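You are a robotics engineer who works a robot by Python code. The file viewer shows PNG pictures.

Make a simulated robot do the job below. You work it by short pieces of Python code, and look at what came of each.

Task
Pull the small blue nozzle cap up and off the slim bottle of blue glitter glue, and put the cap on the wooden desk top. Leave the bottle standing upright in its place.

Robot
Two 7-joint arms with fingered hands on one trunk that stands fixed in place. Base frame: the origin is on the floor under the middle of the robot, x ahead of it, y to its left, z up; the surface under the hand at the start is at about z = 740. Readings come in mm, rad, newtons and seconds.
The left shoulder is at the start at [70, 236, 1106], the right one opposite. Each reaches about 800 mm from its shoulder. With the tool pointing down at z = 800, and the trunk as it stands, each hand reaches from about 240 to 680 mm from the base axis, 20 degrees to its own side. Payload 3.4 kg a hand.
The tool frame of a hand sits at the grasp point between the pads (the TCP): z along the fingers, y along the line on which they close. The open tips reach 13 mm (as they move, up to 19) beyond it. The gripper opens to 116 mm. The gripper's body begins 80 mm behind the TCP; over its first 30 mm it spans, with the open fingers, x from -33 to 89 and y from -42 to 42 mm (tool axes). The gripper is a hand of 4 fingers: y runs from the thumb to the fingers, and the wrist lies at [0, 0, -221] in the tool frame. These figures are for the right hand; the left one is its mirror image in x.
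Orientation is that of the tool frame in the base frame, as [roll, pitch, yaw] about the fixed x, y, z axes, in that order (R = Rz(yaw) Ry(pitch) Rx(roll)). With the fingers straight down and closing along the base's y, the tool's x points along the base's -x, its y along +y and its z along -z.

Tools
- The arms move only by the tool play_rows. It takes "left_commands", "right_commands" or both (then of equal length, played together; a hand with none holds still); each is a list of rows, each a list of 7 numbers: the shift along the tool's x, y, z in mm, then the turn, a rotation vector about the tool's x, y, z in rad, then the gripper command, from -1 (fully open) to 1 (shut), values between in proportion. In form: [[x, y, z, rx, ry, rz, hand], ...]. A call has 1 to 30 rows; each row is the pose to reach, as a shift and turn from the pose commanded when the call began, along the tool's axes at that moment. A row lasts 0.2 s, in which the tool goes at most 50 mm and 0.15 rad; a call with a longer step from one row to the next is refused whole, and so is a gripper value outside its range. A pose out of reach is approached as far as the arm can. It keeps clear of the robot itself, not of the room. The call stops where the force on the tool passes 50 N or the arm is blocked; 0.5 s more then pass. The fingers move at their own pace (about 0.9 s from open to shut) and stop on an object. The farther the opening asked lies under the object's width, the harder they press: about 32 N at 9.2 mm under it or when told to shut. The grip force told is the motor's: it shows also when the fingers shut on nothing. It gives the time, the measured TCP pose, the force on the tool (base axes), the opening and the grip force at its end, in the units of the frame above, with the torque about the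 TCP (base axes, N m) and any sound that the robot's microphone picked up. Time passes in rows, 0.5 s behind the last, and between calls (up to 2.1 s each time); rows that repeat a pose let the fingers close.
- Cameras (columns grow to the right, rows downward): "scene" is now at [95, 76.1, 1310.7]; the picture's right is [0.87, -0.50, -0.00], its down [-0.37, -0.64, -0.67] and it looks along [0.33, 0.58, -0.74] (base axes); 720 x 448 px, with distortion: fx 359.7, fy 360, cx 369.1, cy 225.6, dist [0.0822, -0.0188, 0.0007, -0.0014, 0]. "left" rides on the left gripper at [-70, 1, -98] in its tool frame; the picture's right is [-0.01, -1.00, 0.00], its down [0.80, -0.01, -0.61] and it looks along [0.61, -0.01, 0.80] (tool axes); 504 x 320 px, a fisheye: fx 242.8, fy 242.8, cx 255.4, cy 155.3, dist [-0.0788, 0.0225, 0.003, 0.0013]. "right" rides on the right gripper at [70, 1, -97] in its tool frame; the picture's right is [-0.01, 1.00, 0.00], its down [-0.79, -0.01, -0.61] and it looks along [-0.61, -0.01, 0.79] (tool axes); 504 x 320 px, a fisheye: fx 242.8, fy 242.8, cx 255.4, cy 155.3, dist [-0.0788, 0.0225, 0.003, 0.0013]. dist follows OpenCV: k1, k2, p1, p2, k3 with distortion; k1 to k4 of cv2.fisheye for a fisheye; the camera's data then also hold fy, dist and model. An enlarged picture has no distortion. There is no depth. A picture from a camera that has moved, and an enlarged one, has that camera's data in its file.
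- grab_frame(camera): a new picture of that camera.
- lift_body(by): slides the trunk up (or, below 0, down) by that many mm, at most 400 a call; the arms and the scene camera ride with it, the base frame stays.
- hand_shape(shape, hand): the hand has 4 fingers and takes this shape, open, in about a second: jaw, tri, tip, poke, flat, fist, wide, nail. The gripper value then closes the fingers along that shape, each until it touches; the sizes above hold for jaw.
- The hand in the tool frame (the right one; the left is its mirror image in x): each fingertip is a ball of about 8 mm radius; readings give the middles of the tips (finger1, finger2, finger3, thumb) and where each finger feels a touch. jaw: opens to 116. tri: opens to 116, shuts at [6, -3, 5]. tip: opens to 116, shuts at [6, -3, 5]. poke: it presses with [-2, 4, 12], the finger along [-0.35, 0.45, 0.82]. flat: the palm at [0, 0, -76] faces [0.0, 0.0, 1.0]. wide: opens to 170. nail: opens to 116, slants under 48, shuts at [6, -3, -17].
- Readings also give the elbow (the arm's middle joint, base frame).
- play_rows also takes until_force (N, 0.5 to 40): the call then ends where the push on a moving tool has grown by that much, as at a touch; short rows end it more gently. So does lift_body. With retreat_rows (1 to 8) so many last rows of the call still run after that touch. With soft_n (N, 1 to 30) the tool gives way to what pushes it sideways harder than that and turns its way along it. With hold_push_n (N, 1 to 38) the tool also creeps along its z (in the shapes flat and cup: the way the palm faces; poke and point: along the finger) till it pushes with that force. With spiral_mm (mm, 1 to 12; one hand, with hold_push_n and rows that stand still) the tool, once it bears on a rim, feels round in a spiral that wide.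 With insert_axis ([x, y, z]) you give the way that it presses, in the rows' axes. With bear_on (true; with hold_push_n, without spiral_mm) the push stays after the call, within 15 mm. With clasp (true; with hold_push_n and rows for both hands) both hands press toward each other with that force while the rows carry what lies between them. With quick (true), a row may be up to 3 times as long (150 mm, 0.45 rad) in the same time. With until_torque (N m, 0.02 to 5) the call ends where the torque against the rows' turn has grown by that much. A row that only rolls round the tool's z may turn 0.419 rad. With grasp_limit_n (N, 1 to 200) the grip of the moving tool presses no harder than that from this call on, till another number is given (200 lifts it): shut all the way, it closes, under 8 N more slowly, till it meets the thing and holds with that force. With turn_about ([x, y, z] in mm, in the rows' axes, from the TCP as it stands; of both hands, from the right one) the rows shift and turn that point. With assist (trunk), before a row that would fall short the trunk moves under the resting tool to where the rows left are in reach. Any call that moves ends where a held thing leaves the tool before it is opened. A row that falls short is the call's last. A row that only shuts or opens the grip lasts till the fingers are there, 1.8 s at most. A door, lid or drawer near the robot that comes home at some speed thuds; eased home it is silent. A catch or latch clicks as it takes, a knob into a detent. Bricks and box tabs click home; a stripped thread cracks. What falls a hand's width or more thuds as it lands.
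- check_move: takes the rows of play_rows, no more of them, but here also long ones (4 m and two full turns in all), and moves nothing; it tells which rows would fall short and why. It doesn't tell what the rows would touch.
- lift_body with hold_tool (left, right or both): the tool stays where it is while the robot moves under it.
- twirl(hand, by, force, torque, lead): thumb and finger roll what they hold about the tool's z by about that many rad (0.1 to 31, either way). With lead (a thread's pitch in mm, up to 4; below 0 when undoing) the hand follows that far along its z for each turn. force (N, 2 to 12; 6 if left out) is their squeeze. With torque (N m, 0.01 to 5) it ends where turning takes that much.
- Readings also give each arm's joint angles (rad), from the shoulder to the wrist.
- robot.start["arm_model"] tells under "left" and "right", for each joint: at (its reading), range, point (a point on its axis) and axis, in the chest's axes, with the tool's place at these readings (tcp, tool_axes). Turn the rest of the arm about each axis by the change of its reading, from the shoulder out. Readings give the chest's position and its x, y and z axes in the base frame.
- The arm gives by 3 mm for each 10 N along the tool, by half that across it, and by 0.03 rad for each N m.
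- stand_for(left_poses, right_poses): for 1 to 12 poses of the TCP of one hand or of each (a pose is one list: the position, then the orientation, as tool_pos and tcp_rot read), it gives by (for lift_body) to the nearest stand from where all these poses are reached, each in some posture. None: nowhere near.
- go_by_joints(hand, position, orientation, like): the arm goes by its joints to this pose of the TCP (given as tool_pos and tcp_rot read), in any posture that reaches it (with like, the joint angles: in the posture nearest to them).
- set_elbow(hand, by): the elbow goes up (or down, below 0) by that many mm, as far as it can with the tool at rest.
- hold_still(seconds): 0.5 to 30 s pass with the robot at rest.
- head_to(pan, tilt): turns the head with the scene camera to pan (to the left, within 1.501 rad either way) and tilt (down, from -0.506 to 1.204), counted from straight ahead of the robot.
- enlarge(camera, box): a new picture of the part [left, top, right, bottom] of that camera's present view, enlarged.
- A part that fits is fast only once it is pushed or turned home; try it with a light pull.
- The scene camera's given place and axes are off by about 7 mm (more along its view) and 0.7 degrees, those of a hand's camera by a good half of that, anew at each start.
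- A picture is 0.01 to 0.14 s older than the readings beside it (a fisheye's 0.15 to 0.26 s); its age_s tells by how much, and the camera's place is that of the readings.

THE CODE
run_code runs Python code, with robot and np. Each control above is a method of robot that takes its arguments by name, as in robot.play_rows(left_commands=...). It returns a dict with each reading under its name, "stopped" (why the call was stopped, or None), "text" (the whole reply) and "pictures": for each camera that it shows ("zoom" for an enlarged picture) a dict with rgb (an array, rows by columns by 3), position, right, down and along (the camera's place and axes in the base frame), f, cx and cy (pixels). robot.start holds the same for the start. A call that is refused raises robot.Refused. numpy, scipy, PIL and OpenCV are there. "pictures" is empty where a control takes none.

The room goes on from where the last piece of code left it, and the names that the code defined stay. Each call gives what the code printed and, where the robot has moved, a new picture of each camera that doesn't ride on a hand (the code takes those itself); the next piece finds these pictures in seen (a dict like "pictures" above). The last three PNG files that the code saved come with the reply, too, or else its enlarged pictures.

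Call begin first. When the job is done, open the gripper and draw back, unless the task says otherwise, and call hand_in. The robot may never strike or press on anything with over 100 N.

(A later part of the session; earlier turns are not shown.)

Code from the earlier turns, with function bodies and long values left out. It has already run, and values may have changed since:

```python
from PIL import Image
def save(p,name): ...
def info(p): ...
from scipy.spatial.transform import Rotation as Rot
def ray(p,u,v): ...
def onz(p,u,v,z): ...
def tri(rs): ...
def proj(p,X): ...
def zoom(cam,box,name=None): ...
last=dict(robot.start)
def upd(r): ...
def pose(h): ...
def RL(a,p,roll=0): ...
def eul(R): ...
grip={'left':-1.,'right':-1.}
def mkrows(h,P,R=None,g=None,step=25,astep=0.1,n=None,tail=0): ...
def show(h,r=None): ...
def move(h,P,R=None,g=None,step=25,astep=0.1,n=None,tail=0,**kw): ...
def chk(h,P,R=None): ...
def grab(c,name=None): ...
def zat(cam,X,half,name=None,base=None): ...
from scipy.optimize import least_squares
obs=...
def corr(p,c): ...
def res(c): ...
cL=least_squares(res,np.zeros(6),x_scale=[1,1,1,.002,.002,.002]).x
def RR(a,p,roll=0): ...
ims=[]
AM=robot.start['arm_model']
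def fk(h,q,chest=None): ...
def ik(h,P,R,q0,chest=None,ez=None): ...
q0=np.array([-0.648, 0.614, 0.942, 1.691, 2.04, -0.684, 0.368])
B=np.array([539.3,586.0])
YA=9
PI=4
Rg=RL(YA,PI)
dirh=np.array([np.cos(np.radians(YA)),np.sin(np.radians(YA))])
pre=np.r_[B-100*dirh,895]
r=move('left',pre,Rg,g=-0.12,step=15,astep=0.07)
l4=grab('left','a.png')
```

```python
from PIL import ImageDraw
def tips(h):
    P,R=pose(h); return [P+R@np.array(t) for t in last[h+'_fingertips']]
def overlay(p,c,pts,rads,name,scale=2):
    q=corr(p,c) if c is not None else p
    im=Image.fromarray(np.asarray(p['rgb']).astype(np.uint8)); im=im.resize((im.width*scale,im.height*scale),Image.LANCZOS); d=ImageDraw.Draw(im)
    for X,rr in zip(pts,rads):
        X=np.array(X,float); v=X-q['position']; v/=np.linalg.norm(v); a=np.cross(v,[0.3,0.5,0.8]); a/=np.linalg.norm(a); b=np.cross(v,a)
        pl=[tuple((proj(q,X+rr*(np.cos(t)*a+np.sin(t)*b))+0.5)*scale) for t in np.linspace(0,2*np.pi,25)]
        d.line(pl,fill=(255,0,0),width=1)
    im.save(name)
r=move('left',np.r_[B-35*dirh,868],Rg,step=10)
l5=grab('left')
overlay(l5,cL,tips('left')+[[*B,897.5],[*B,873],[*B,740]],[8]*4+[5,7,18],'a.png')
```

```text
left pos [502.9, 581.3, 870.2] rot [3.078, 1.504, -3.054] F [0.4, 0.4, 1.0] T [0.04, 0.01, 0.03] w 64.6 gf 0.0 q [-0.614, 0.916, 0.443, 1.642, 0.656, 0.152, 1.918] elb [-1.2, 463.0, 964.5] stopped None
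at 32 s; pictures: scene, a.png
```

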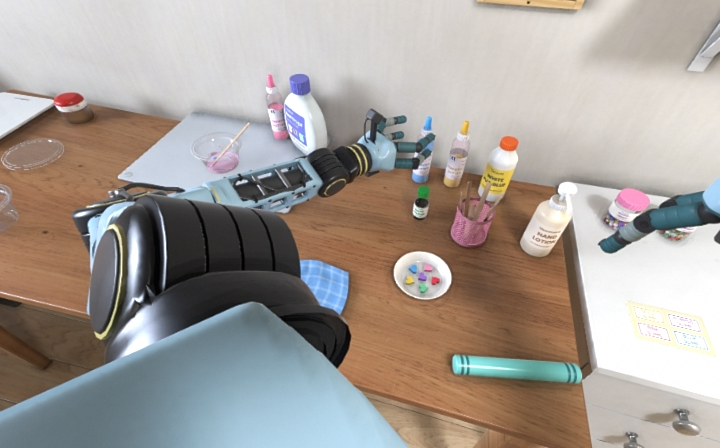

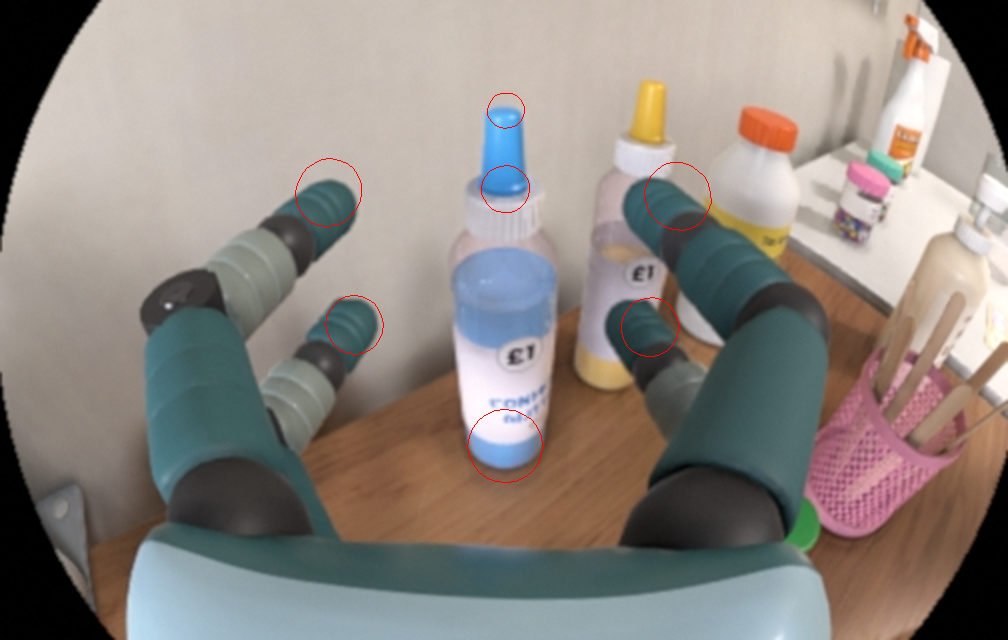

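```python
z5=zoom('left',[135,40,365,250],'z5.png'); print(info(z5)); T5=tips('left'); P5=pose('left'); print(last['left_fingertips'])
overlay(z5,None,T5+[[*B,897.5],[*B,873],[*B,740]],[8]*4+[5,7,18],'a.png')
```

```text
{'position': [412.3, 567.0, 945.8], 'right': [0.1551, -0.9879, 0.0044], 'down': [-0.6498, -0.1054, -0.7528], 'along': [0.7442, 0.1139, -0.6583], 'f': 429.4, 'cx': 266.6, 'cy': 278.8, 'age_s': 0.211}
[[-19.3, 39.9, 4.2], [19.4, 39.7, 3.7], [19.1, -40.1, 3.5], [-18.8, -40.9, 4.9]]
at 32 s; pictures: z5.png, a.png
```

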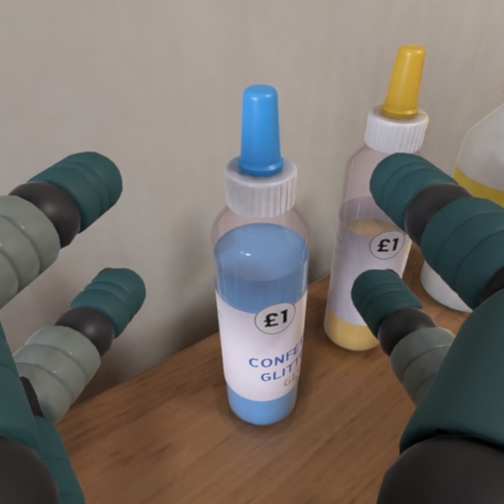

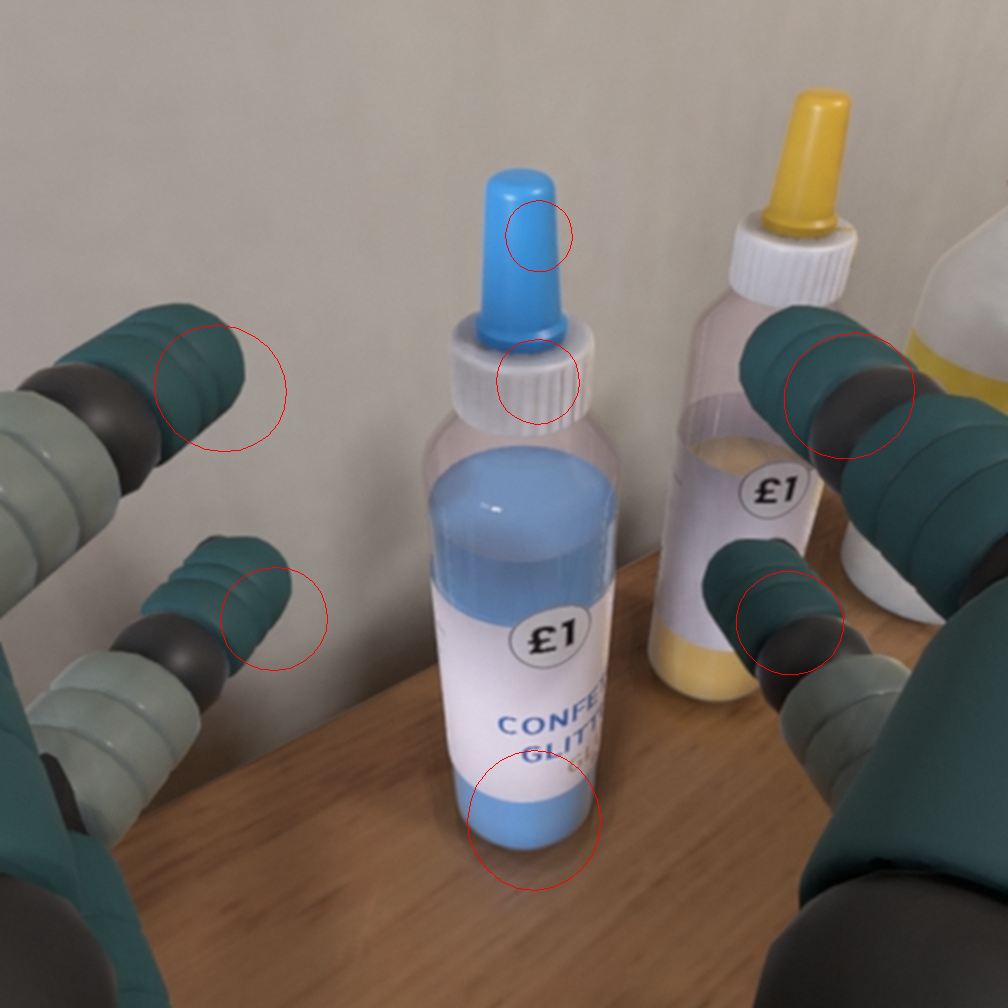

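```python
P,R=P5
tipobs=[(z5,P+R@np.array(t),uv) for t,uv in [((-19,40.2,4.3),(90,183)),((19,40.2,4.3),(120,293)),((19,-40.2,4.3),(376,293.5)),((-19,-40.2,4.3),(401,183.5))]]
obs['tip'].append((z5,260,90)); obs['capbot'].append((z5,261,164)); obs['base'].append((z5,262,399)); obs['gtip'].append((z5,412,49)); obs['pound'].append((z5,275,318)); obs['gpound'].append((z5,387,245))
def res2(c):
    out=list(res(c))
    for p,X,uv in tipobs:
        o,d=ray(corr(p,c),*uv); out+=list(np.cross(X-o,d)/0.4)
    return np.array(out)
cL=least_squares(res2,np.zeros(6),x_scale=[1,1,1,.002,.002,.002]).x; print(cL[:3],np.degrees(cL[3:]).round(2).tolist())
for k,v in obs.items(): print(k,tri([ray(corr(o[0],cL),o[1],o[2]) for o in v]))
for p,X,uv in tipobs: print(proj(corr(p,cL),X),uv)
```

```text
[ 5.6  3.  -0.6] [-0.51, -0.22, 0.01]
tip (array([539.4, 584.1, 902.3]), [1.1, 0.6, 0.3, 0.8])
capbot (array([539.5, 583.9, 877.7]), [0.8, 1.0, 0.2, 0.6])
base (array([539.4, 583.8, 740.7]), [0.9, 0.4, 0.5, 0.2])
gtip (array([596.4, 535.1, 901.7]), [1.1, 0.9, 0.3, 0.7])
gcapbot (array([595.8, 534.6, 878.6]), [0.5, 1.1, 0.6])
green (array([465.5, 481.9, 819.5]), [0.6, 0.6])
knot (array([451.2, 598.1, 738. ]), [2.1, 1.0, 1.2])
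pva (array([645.4, 462.7, 884.8]), [1.1, 0.8, 1.5])
pound (array([522.9, 575.7, 822.4]), [1.2, 1.6, 0.2, 0.6])
gpound (array([578. , 530.3, 822.3]), [0.7, 1.4, 0.4, 0.4])
[ 90.7 180.2] (90, 183)
[120.4 293. ] (120, 293)
[377.1 295.5] (376, 293.5)
[401.3 183. ] (401, 183.5)
at 32 s; pictures: none, as the robot has not moved
```

```python
B=np.array([539.4,584.0])
r=move('left',np.r_[B-16*dirh,858],Rg,step=6,until_force=5)
r=move('left',np.r_[B-12*dirh,816],Rg,step=6,until_force=5)
l6=grab('left'); overlay(l6,cL,tips('left')+[[*B,902],[*B,877.7],[*B,740]],[8]*4+[5,7,18],'a.png')
zoom('scene',[330,95,500,235],'b.png');
```

```text
left pos [523.4, 581.8, 858.6] rot [-3.076, 1.499, -2.913] F [0.1, 0.3, -0.3] T [0.0, -0.01, 0.02] w 64.6 gf 0.1 q [-0.475, 0.92, 0.332, 1.562, 0.656, 0.145, 1.901] elb [23.8, 461.2, 952.7] stopped None
left pos [527.6, 582.7, 813.6] rot [3.128, 1.504, -2.993] F [0.0, 0.1, 0.1] T [0.0, -0.02, -0.04] w 64.6 gf 0.1 q [-0.349, 0.897, 0.168, 1.401, 0.63, 0.265, 1.885] elb [38.1, 454.1, 942.0] stopped None
at 36 s; pictures: scene, a.png, b.png
```

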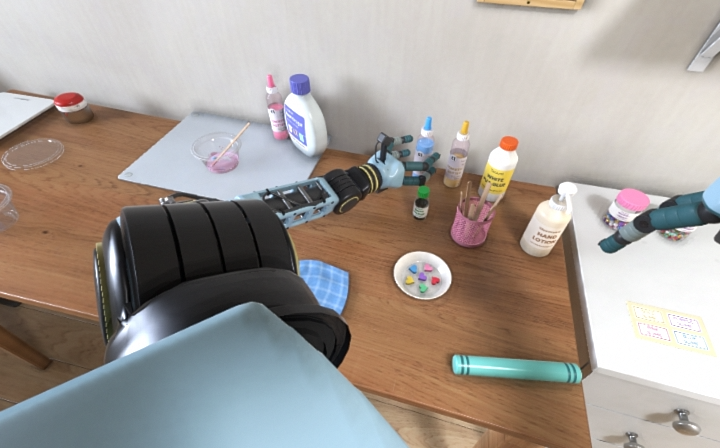

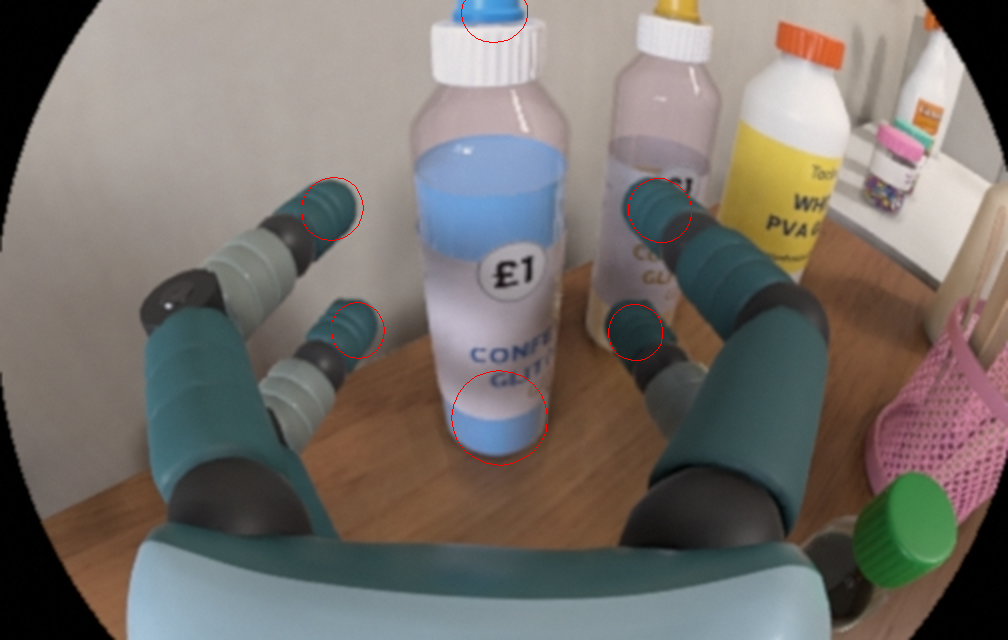

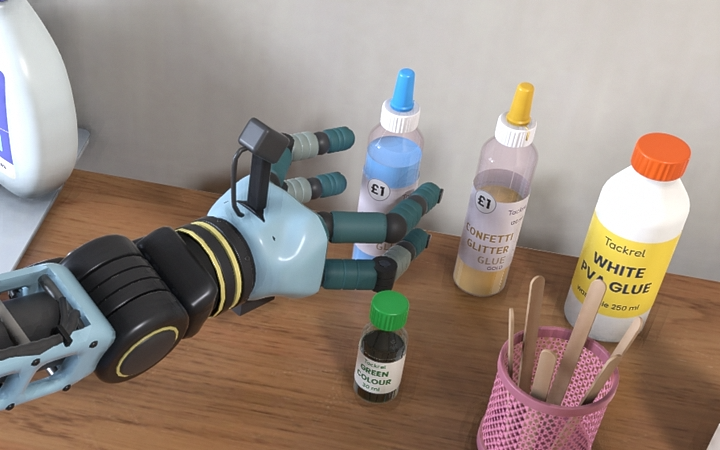

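```python
r=move('left',np.r_[B-3.5*dirh,815],Rg,step=4,g=0.17,tail=2)
P,R=pose('left'); print('bottle in tool',R.T@(np.r_[B,P[2]]-P))
l7=grab('left')
r=move('left',pose('left')[0],g=1.0,n=1,tail=6,grasp_limit_n=6); print(r['text'])
l8=grab('left')
Image.fromarray(np.vstack([l7['rgb'],l8['rgb']]).astype(np.uint8)).save('c.png')
zoom('scene',[370,100,490,210],'b.png');
```

```text
left pos [536.0, 584.6, 816.2] rot [3.14, 1.502, -2.992] F [0.2, 0.2, -0.1] T [0.02, 0.02, 0.0] w 48.6 gf 0.1 q [-0.311, 0.92, 0.129, 1.377, 0.632, 0.267, 1.902] elb [48.8, 454.4, 941.2] stopped None
bottle in tool [-0.2 -1.1  3.3]
left pos [536.1, 584.6, 816.1] rot [-3.141, 1.501, -2.986] F [0.1, 0.7, 0.1] T [0.02, -0.02, -0.01] w 33.6 gf 6.3 q [-0.311, 0.92, 0.129, 1.377, 0.632, 0.267, 1.902] elb [48.8, 454.4, 941.2] stopped None
time: 39.7
left_tool_pos: [536.1, 584.6, 816.1]
left_tcp_rot: [-3.141, 1.501, -2.986]
left_ft_force: [0.1, 0.7, 0.1]
left_mean force: [-0.02, -0.12, -0.04]
left_wrist_torque: [0.02, -0.02, -0.01]
left_gripper_width: 33.6
left_finger_force: 6.3
left_shape: jaw
left_fingertips: [[-18.8, 24.7, 5.1], [19.2, 24.0, 5.3], [18.8, -24.7, 5.0], [-18.7, -23.6, 2.7]]
left_touch: [[-20.0, 17.2, 5.2], [18.6, 17.3, 5.6], [19.1, -19.5, 3.7], [-19.0, -17.7, 2.7]]
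left_joint angles: [-0.311, 0.92, 0.129, 1.377, 0.632, 0.267, 1.902]
left_elbow: [48.8, 454.4, 941.2]
right_tool_pos: [447.5, 89.3, 1018.0]
right_tcp_rot: [-3.14, -0.002, -3.141]
right_ft_force: [0.0, 0.1, 0.4]
right_mean force: [-0.04, 0.04, 0.21]
right_wrist_torque: [0.0, 0.0, 0.0]
right_gripper_width: 115.0
right_finger_force: 0.1
right_shape: jaw
right_fingertips: [[18.4, 65.2, 5.1], [-18.9, 66.4, 3.8], [-19.5, -65.7, 3.9], [19.2, -66.3, 3.6]]
right_joint angles: [1.552, -0.155, -1.079, 1.169, 1.344, -2.016, -0.302]
right_elbow: [336.5, -169.1, 1116.6]
left joints allow a turn about the tool's z of: [6.283, -1.396]
trunk travel left (down, up): [-613.0, 327.0]
chest position: [2.3, 2.1, 1106.8]
chest axes: [[1.0, 0.0, -0.0023], [0.0, 1.0, -0.0021], [0.0023, 0.0021, 1.0]]
head pan, tilt: [1.051, 0.833]
at 40 s; pictures: scene, c.png, b.png
```

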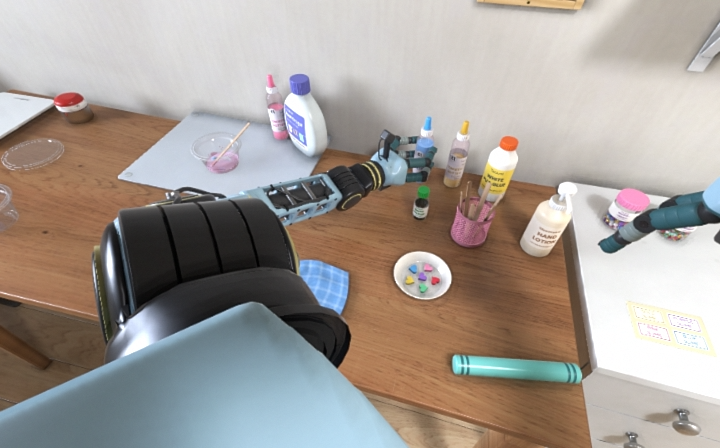

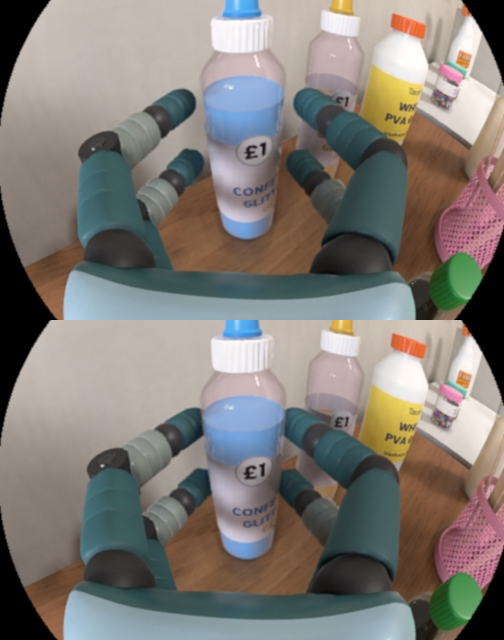

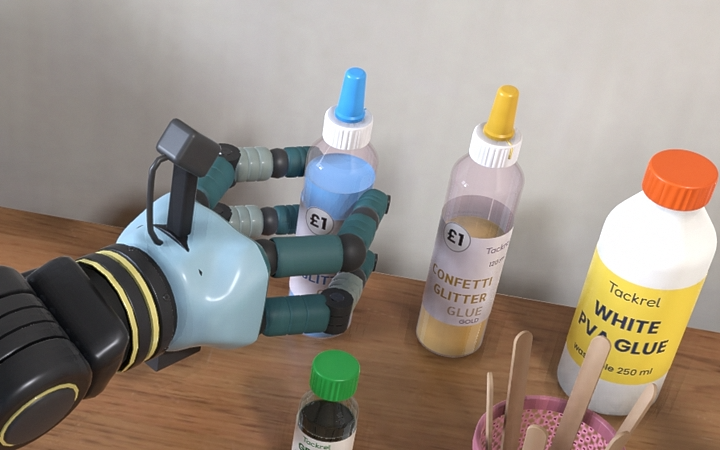

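```python
r=move('left',pose('left')[0],g=1.0,n=1,tail=3,grasp_limit_n=14); print(last['left_fingertips'],r.get('left_touch'))
HOME=pose('left'); QHOME=list(last['left_joint angles'])
lh=grab('left'); 
r=move('left',HOME[0]+[0,0,20],HOME[1],step=5,tail=3); print(r.get('left_mean force'))
la=grab('left')
r=move('left',HOME[0]+[-5,0,105],HOME[1],step=12,tail=3); print(r.get('left_mean force'),r.get('left_touch'))
lb=grab('left')
Image.fromarray(np.vstack([lh['rgb'],la['rgb'],lb['rgb']]).astype(np.uint8)).save('c.png')
```

```text
left pos [536.1, 584.7, 816.1] rot [3.14, 1.503, -2.99] F [0.1, 0.0, 0.2] T [-0.02, -0.01, -0.02] w 32.7 gf 13.7 q [-0.311, 0.92, 0.129, 1.375, 0.632, 0.267, 1.902] elb [48.8, 454.4, 941.2] stopped None
[[-19.1, 23.1, 4.2], [19.3, 22.6, 4.9], [19.4, -24.1, 3.8], [-19.2, -22.6, 3.4]] [[-18.4, 17.7, 4.8], [19.6, 17.8, 5.1], [18.9, -18.5, 2.3], [-19.3, -18.1, 3.4]]
left pos [537.3, 582.5, 834.8] rot [3.141, 1.501, -2.989] F [-0.7, 0.4, -1.8] T [0.03, 0.02, -0.01] w 32.7 gf 14.3 q [-0.358, 0.935, 0.194, 1.443, 0.649, 0.216, 1.901] elb [40.3, 456.3, 949.8] stopped None
[0.08, -0.08, -1.14]
left pos [531.1, 583.0, 921.7] rot [3.138, 1.502, -2.991] F [0.2, 0.6, -0.6] T [0.03, 0.02, 0.02] w 32.7 gf 14.1 q [-0.574, 1.004, 0.496, 1.682, 0.716, 0.023, 1.937] elb [17.0, 474.7, 978.8] stopped None
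[-0.25, -0.09, -1.59] [[-18.6, 18.2, 4.8], [18.6, 18.5, 5.6], [18.6, -19.5, 2.9], [-18.2, -18.5, 3.3]]
at 45 s; pictures: scene, c.png
```

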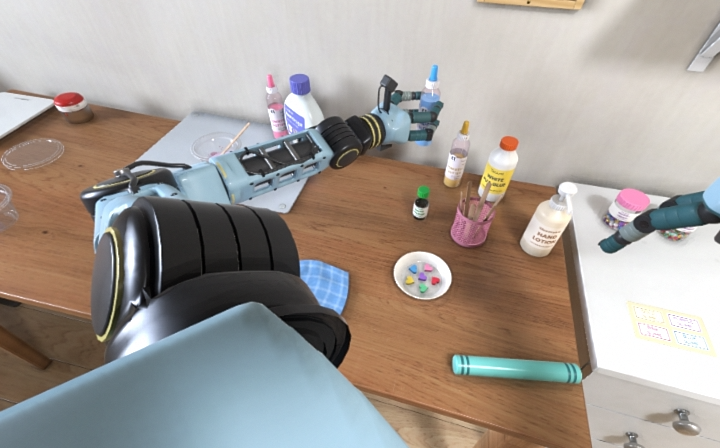

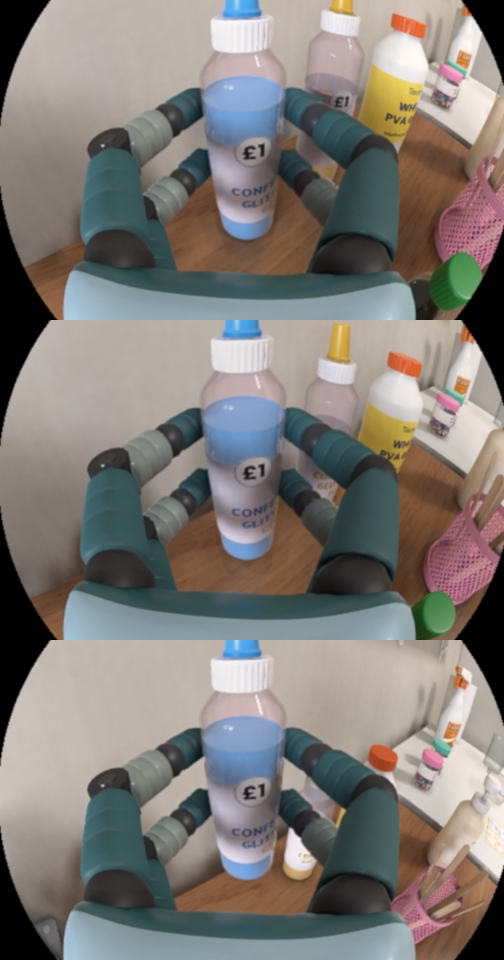

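```python
print(chk('right',[400,90,1020],RR(75,55)))
for P,a,p in [((410,230,920),75,55),((440,215,762),75,55),((440,215,762),65,55),((440,215,762),65,45)]:
    print(P,a,p,robot.stand_for(right_poses=[list(P)+eul(RR(a,p))])['text'])
    for ez in (950,1100): print('   ',ik('right',np.array(P,float),RR(a,p),np.array([1.3,0.2,-1.0,1.4,1.3,-1.3,-2.0]),None,ez))
def pathrows(h,wps,step=20,astep=0.07,g=None):
    p0,R0=pose(h); pp,Rp=p0,R0; rows=[]
    g=grip[h] if g is None else g
    for P,R in wps:
        P=np.array(P,float); rv=Rot.from_matrix(Rp.T@R).as_rotvec()
        n=int(max(1,np.ceil(np.linalg.norm(P-pp)/step),np.ceil(np.linalg.norm(rv)/astep)))
        for i in range(1,n+1):
            Pi=pp+(P-pp)*i/n; Ri=Rp@Rot.from_rotvec(rv*i/n).as_matrix()
            rows.append([float(x) for x in [*(R0.T@(Pi-p0)),*Rot.from_matrix(R0.T@Ri).as_rotvec(),g]])
        pp,Rp=P,R
    return rows
wps=[([420,540,935],RL(-5,4)),([385,400,935],RL(-28,4)),([400,250,900],RL(-50,4))]
rows=pathrows('left',wps); print(len(rows)); print(robot.check_move(left_commands=rows)['text'])
```

```text
every row is in reach
right fingertips at the last pose, as now bent (base frame): [[468.0, 90.0, 1028.0], [460.0, 60.0, 1006.0], [333.0, 94.0, 1006.0], [341.0, 124.0, 1027.0]]
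(410, 230, 920) 75 55 by: 0.0
    ([0.84, -0.29, -0.92, 1.51, -2.48, 1.56, -1.64], 0.0, array([ 273., -136.,  950.]), array([ 377.,  107., 1101.]))
    ([1.54, -0.04, -1.57, 1.51, -1.76, 0.99, -1.28], 0.0, array([ 342., -196., 1100.]), array([ 377.,  107., 1101.]))
(440, 215, 762) 75 55 by: -100.0
    ([0.93, -0.07, -1.34, 1.28, -2.22, 1.0, -1.64], 0.0, array([ 291., -190.,  950.]), array([407.,  92., 943.]))
    ([1.6, -0.2, -2.17, 1.27, -1.46, 0.4, -1.39], 0.0, array([ 334., -159., 1100.]), array([407.,  92., 943.]))
(440, 215, 762) 65 55 by: -100.0
    ([1.87, -0.4, -2.49, 1.41, 0.71, -0.11, -3.0], 16.6, array([ 311., -113., 1158.]), array([381.,  81., 933.]))
    ([1.87, -0.4, -2.49, 1.42, 0.71, -0.11, -3.0], 16.6, array([ 311., -113., 1158.]), array([381.,  80., 933.]))
(440, 215, 762) 65 45 by: -100.0
    ([1.72, -0.26, -2.37, 1.44, 0.46, -0.25, -3.0], 0.9, array([ 329., -146., 1125.]), array([374.,  73., 918.]))
    ([1.72, -0.27, -2.37, 1.44, 0.47, -0.25, -3.0], 0.1, array([ 329., -145., 1127.]), array([374.,  73., 918.]))
22
every row is in reach
left fingertips at the last pose, as now bent (base frame): [[421.0, 261.0, 919.0], [418.0, 264.0, 881.0], [382.0, 234.0, 881.0], [385.0, 233.0, 919.0]]
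at 45 s; pictures: scene
```

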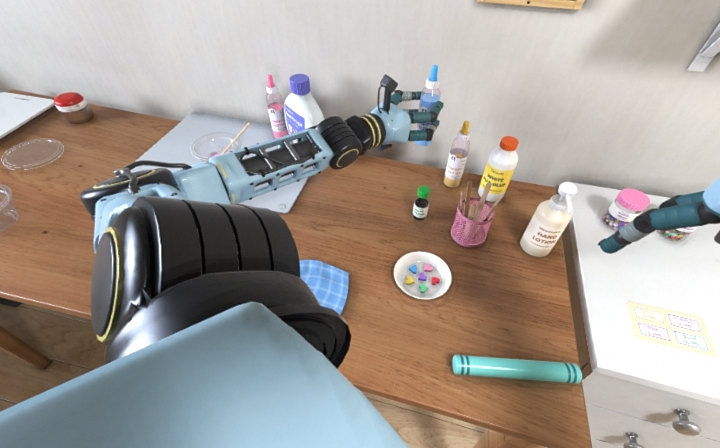

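```python
r=move('right',[400,80,1020],RR(75,55),g=0.3,step=15,astep=0.1)
rows=pathrows('left',wps[:2],step=15,astep=0.06)
r=upd(robot.play_rows(left_commands=rows)); show('left')
save(grab('scene'),'a.png')
r=move('left',[405,245,880],RL(-50,4),step=14,astep=0.06,tail=2); print(r.get('left_touch'))
Image.fromarray(np.vstack([grab('left')['rgb'],grab('right')['rgb']]).astype(np.uint8)).save('c.png')
```

```text
right pos [400.6, 79.0, 1019.3] rot [3.137, -0.611, 1.31] F [0.3, -0.1, 0.0] T [0.03, -0.01, -0.02] w 39.9 gf 0.0 q [1.368, 0.396, -1.079, 1.995, 1.417, -1.426, 1.787] elb [328.0, -314.9, 1069.6] stopped None
left pos [383.5, 399.6, 934.4] rot [-3.118, 1.498, 2.679] F [0.3, -0.1, -1.7] T [-0.01, -0.04, 0.0] w 32.8 gf 14.1 q [-1.182, 0.702, 0.902, 2.143, -0.375, 0.642, 2.964] elb [-101.0, 430.6, 1013.1] stopped None
left pos [405.8, 246.6, 878.4] rot [3.135, 1.497, 2.264] F [0.9, 0.3, -1.3] T [-0.02, 0.0, 0.01] w 32.8 gf 13.5 q [-0.845, 0.958, 0.351, 2.103, -0.426, 0.635, 2.805] elb [-23.1, 465.8, 991.1] stopped None
[[-19.6, 18.4, 5.1], [18.9, 18.6, 4.9], [19.9, -18.4, 3.8], [-19.1, -18.2, 2.9]]
at 56 s; pictures: scene, a.png, c.png
```

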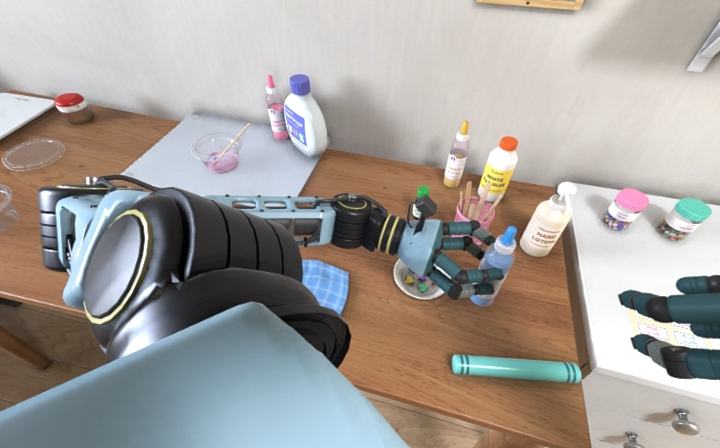

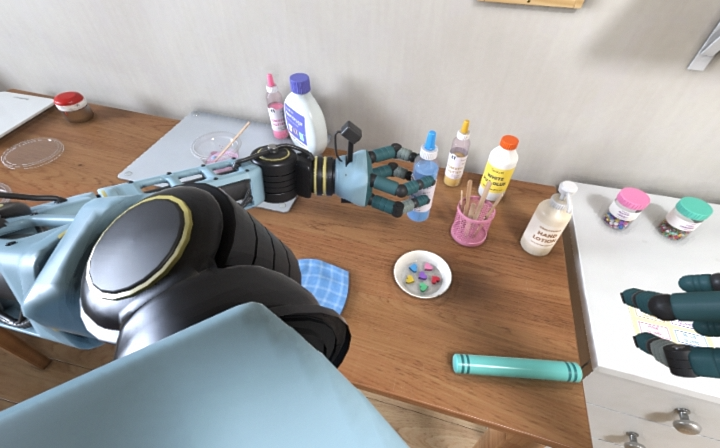

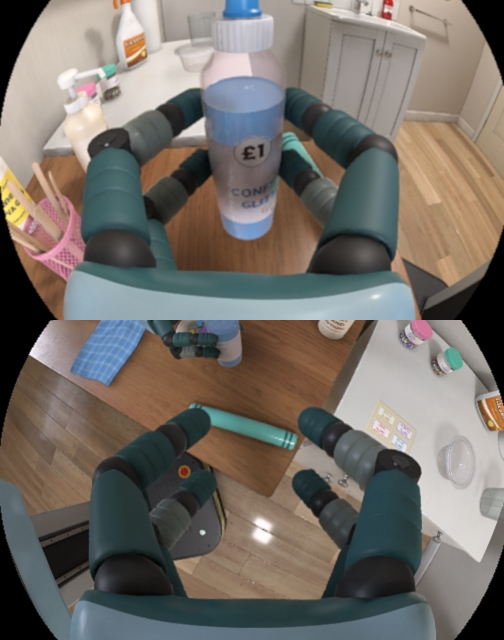

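```python
def inL(X): return HOME[1].T@(np.array(X,float)-HOME[0])
capTopL=inL([539.4,584.3,902.3]); capBotL=inL([539.4,584.3,877.7])
def fromL(x): P,R=pose('left'); return P+R@x
r=move('left',[410,235,840],RL(-50,4),step=10,tail=2)
r=upd(robot.head_to(pan=0.5,tilt=0.85))
print(fromL(capTopL),fromL(capBotL))
Rc=RR(75,55); CT=fromL(capTopL)
def tcp_for(X,R,loc=(-19,0,4.5)): return np.array(X,float)-R@np.array(loc,float)
r=move('right',tcp_for(CT+[-10,-35,60],Rc),Rc,step=14,tail=2)
r1=grab('right'); zr1=zoom('right',[150,20,360,230],'a.png'); P_r1=pose('right'); ft_r1=last['right_fingertips']; print(ft_r1, info(zr1))
overlay(zr1,None,tips('right')+[CT,fromL(capBotL)],[8]*4+[5,7],'b.png')
```

```text
left pos [411.7, 234.9, 842.0] rot [3.103, 1.508, 2.229] F [-0.9, -0.4, -1.6] T [0.0, 0.01, 0.02] w 32.8 gf 13.9 q [-0.707, 0.942, 0.154, 2.009, -0.4, 0.635, 2.69] elb [-8.4, 460.5, 965.4] stopped None
[412.7 232.1 928.2] [412.8 232.1 903.6]
right pos [405.9, 210.9, 1002.5] rot [-3.135, -0.608, 1.307] F [-0.8, -0.9, 0.9] T [0.04, 0.02, 0.02] w 39.9 gf 0.1 q [1.429, -0.037, -1.211, 1.576, 1.278, -1.337, 1.813] elb [339.7, -197.1, 1081.4] stopped None
[[18.7, 27.9, 5.3], [-18.6, 29.0, 4.8], [-19.3, -28.9, 4.2], [19.3, -27.8, 4.9]] {'position': [407.8, 214.0, 1123.8], 'right': [0.9641, -0.2655, -0.0096], 'down': [-0.2648, -0.9634, 0.0427], 'along': [-0.0205, -0.0387, -0.9991], 'f': 458.2, 'cx': 253.0, 'cy': 334.2, 'age_s': 0.167}
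at 62 s; pictures: scene, a.png, b.png
```

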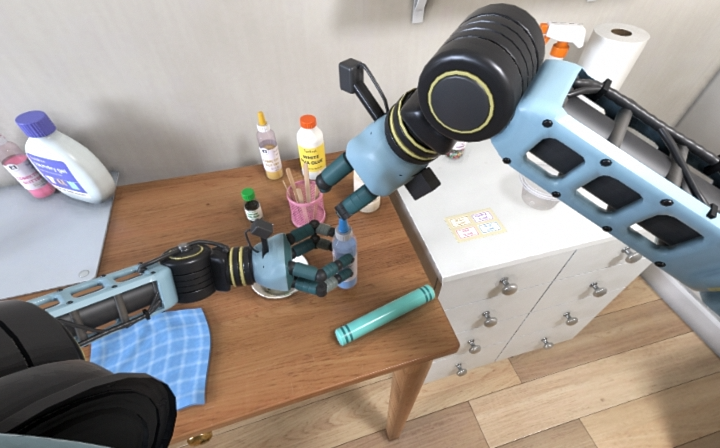

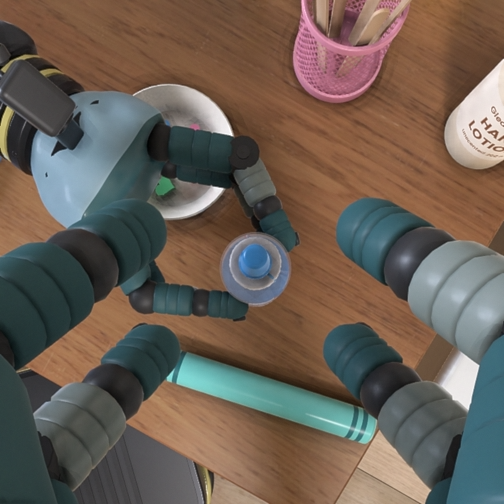

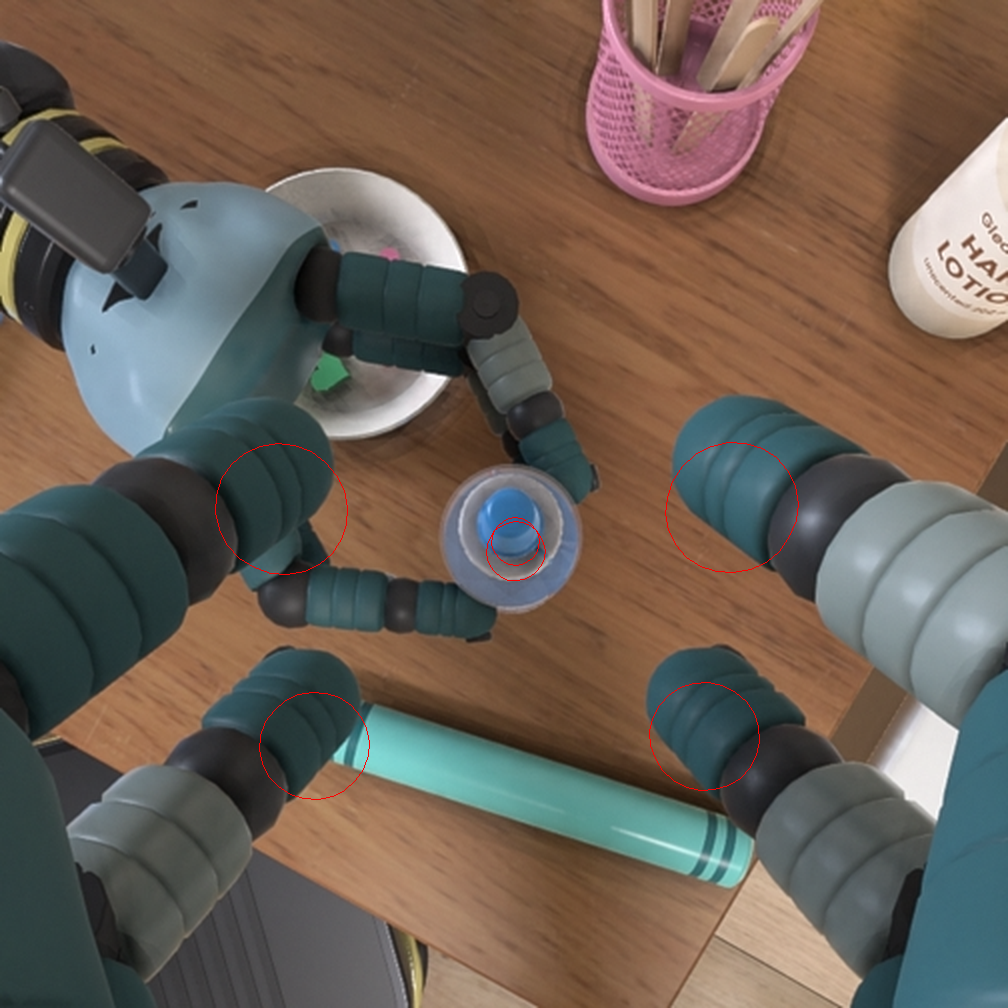

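```python
P,R=P_r1
tipobsR=[(zr1,P+R@np.array(t),uv) for t,uv in [((19,-28.3,4.7),(133,231)),((19,28.3,4.7),(369,229.5)),((-19,-28.3,4.7),(153.5,350.5)),((-19,28.3,4.7),(350.5,350))]]
def resR(c):
    out=list(c[:3]/3.)+list(c[3:]/0.006)
    for p,X,uv in tipobsR:
        o,d=ray(corr(p,c),*uv); out+=list(np.cross(X-o,d)/0.4)
    return np.array(out)
cR=least_squares(resR,np.zeros(6),x_scale=[1,1,1,.002,.002,.002]).x; print(cR[:3],np.degrees(cR[3:]).round(2).tolist())
print(onz(corr(zr1,cR),254,256.5,CT[2]),CT)
X=onz(corr(zr1,cR),254,256.5,CT[2])
r=move('right',tcp_for(X+[0,0,16],Rc),Rc,g=0.45,step=8,tail=2)
zr2=zoom('right',[190,90,320,220],'a.png'); print(last['right_fingertips'])
overlay(zr2,cR,tips('right')+[X,X-[0,0,24.6]],[8]*4+[5,7],'a.png')
zs2=zat('scene',X,45,'b.png')
save(grab('left'),'c.png')
```

```text
[0.5 5.1 3.4] [-0.25, 0.04, -0.12]
[411.8 231.8 928.2] [412.7 232.1 928.2]
right pos [415.8, 243.7, 959.4] rot [-3.14, -0.613, 1.303] F [0.8, 0.2, -0.2] T [-0.01, -0.01, 0.02] w 30.9 gf 0.2 q [1.372, -0.131, -1.286, 1.438, 1.199, -1.243, 1.778] elb [336.0, -172.4, 1068.0] stopped None
[[18.2, 23.1, 5.1], [-18.1, 24.1, 5.5], [-18.9, -23.6, 5.4], [19.0, -24.3, 5.1]]
at 64 s; pictures: scene, a.png, b.png, c.png
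```

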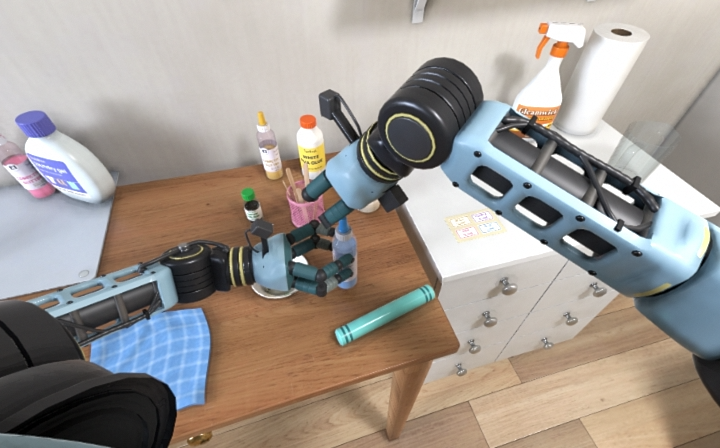

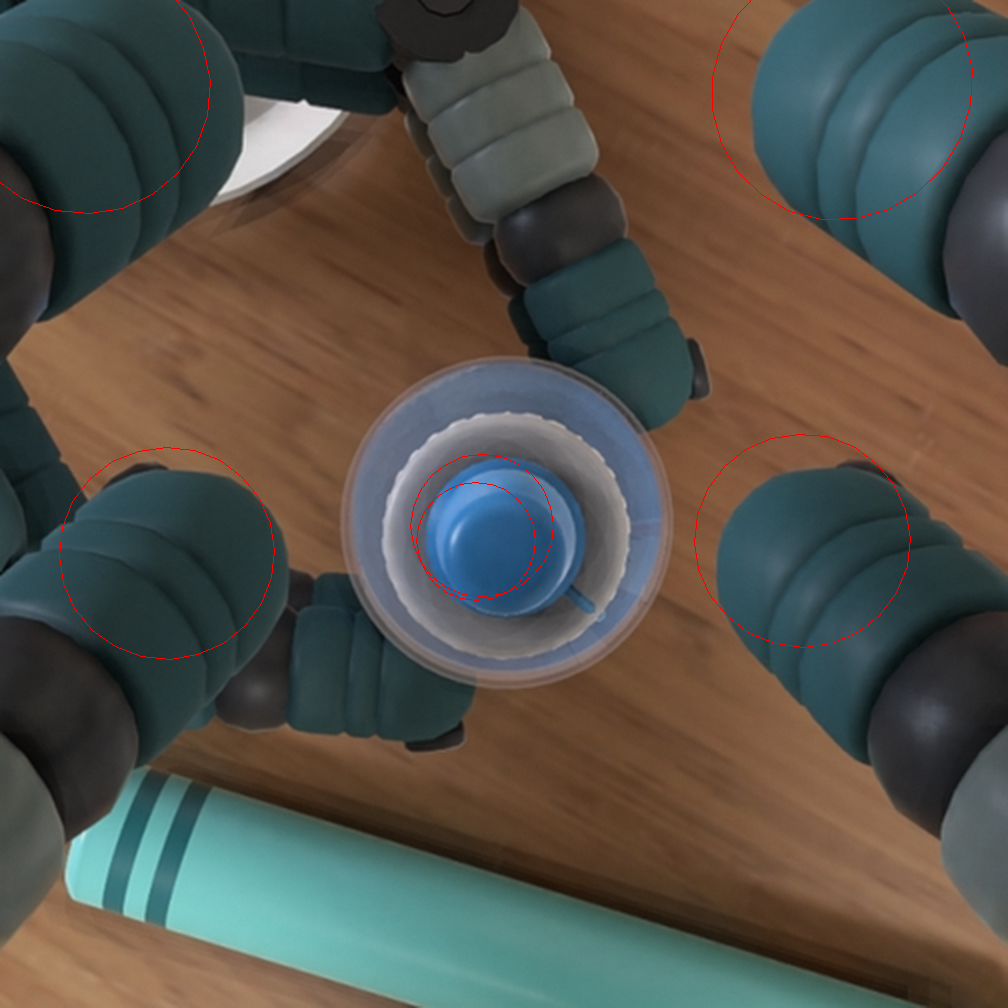

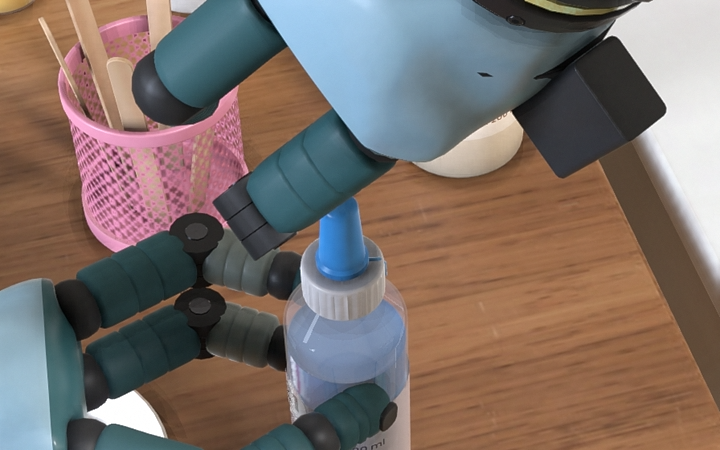

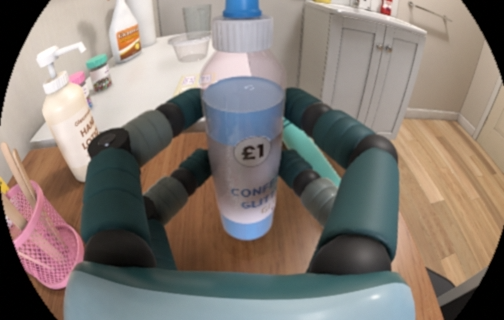

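```python
print(info(zr2))
q1,q2=corr(zr1,cR),corr(zr2,cR)
print('cap top',tri([ray(q1,254,256.5),ray(q2,247.3,271)]))
print('cap base',tri([ray(q1,255,262),ray(q2,252.8,269.5)]))
for q,a,b in [(q1,(230.5,263),(282.5,263)),(q2,(192,268),(315,268))]:
    print('collar dia',np.linalg.norm(onz(q,*a,902)-onz(q,*b,902)))
P,R=pose('right')
tl=P+R@np.array([-19,-23.7,5]); tr=P+R@np.array([-19,23.7,5]); print(tl,tr,(tl+tr)/2)
a=onz(q2,95,285,tl[2]); b=onz(q2,407.5,284,tr[2]); print(a,b,(a+b)/2)
print('cap',onz(q2,247.3,271,928.2),onz(q2,252.8,269.5,905))
print('scene cap base',proj(zs2,fromL(capBotL)), proj(zs2,fromL(capTopL)))
```

```text
{'position': [418.7, 244.9, 1080.5], 'right': [0.9624, -0.2715, -0.0066], 'down': [-0.271, -0.9618, 0.0389], 'along': [-0.0168, -0.0357, -0.9992], 'f': 885.1, 'cx': 253.6, 'cy': 253.1, 'age_s': 0.18}
cap top (array([412.5, 231.4, 928.7]), [0.8, 0.8])
cap base (array([412.9, 230.6, 914.2]), [1.1, 1.1])
collar dia 24.660141955611092
collar dia 24.40865084757409
[389.6 237.7 944.4] [435.3 225.2 944.3] [412.4 231.5 944.4]
[391.1 236.2 944.4] [436.5 223.7 944.3] [413.8 230.  944.4]
cap [413.3 231.2 928.2] [413.7 229.8 905. ]
scene cap base [368.3 281.3] [364.3 226.3]
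at 64 s; pictures: none, as the robot has not moved
```

```python
P,R=pose('right')
tgt=P+np.array([-0.3,0.6,-26.8])
r=move('right',tgt,Rc,g=0.55,step=4,tail=2,until_force=4)
def lookR(name):
    z=zoom('right',[190,90,320,220],name); return z
zr3=lookR('a.png'); print(last['right_fingertips'], np.mean(tips('right')[1:3],0))
show('left')
zs3=zat('scene',X,45,'b.png')
save(grab('left'),'c.png')
```

```text
right pos [414.3, 244.3, 933.0] rot [3.14, -0.612, 1.31] F [0.2, 0.2, 0.8] T [0.02, -0.02, -0.02] w 25.8 gf 0.0 q [1.325, -0.122, -1.321, 1.445, 1.166, -1.206, 1.77] elb [331.8, -173.5, 1051.4] stopped None
[[19.0, 21.2, 5.1], [-19.3, 20.5, 4.7], [-19.4, -21.2, 4.4], [19.0, -21.2, 3.8]] [410.6 231.6 918.2]
left pos [411.7, 235.1, 842.0] rot [3.112, 1.508, 2.237] F [-0.3, -0.3, -1.5] T [-0.01, -0.02, 0.01] w 32.8 gf 14.3 q [-0.696, 0.937, 0.14, 1.998, -0.403, 0.637, 2.683] elb [-12.0, 460.0, 969.2] stopped None
at 66 s; pictures: scene, a.png, b.png, c.png
```

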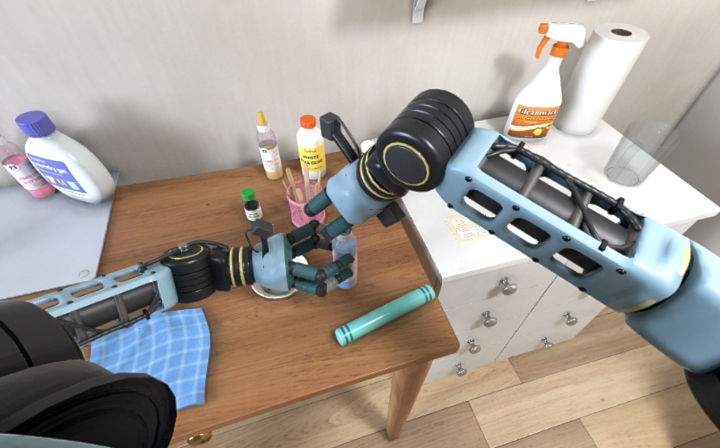

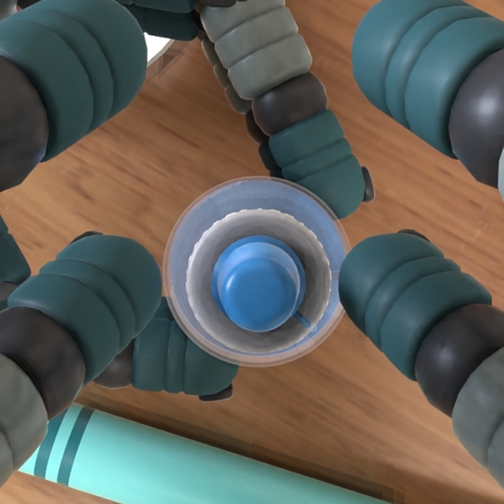

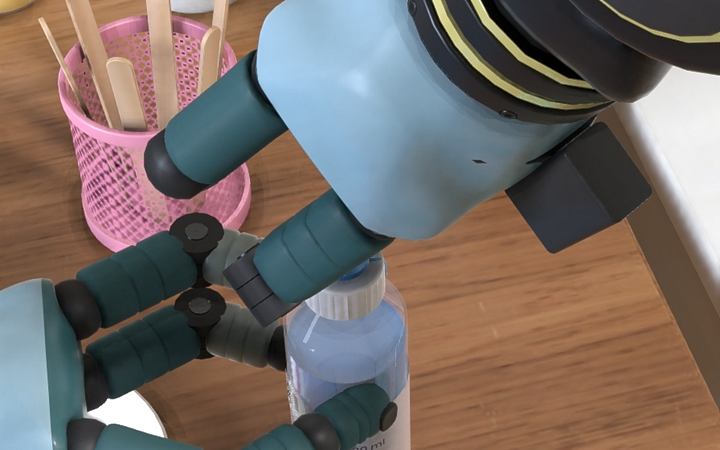

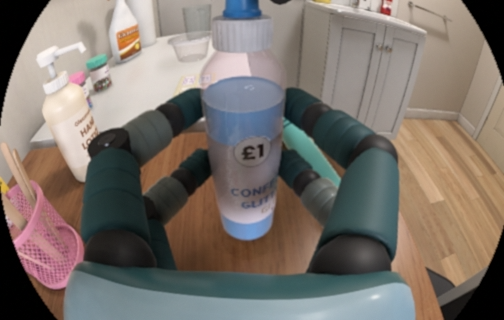

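```python
P,R=pose('right')
r=move('right',P+np.array([1.1,-0.8,-0.8]),Rc,g=0.64,step=4,tail=2)
zr4=lookR('a.png')
r=move('right',pose('right')[0],g=1.0,n=1,tail=6,grasp_limit_n=7); print(last['right_fingertips'],r.get('right_touch'),r.get('right_mean force'),r.get('left_mean force'))
zr5=lookR('b.png')
zoom('left',[180,0,310,90],'c.png');
```

```text
right pos [416.5, 243.5, 932.9] rot [3.14, -0.612, 1.308] F [-0.2, 0.8, 0.2] T [0.0, -0.03, 0.02] w 20.6 gf 0.1 q [1.323, -0.119, -1.321, 1.442, 1.168, -1.203, 1.763] elb [331.8, -178.8, 1050.4] stopped None
right pos [416.5, 243.5, 933.0] rot [3.14, -0.612, 1.31] F [-0.8, 0.4, 0.2] T [0.02, 0.01, 0.04] w 2.4 gf 7.2 q [1.323, -0.119, -1.321, 1.442, 1.168, -1.203, 1.761] elb [331.3, -177.7, 1052.4] stopped None
[[19.5, 5.9, 4.0], [-19.2, 10.9, 4.6], [-18.1, -12.9, 4.7], [19.0, -6.0, 3.4]] [None, [-20.0, 4.8, 5.0], [-17.5, -7.1, 7.0], None] [0.38, 0.0, 0.37] [-0.16, -0.13, -1.37]
at 69 s; pictures: scene, a.png, b.png, c.png
```

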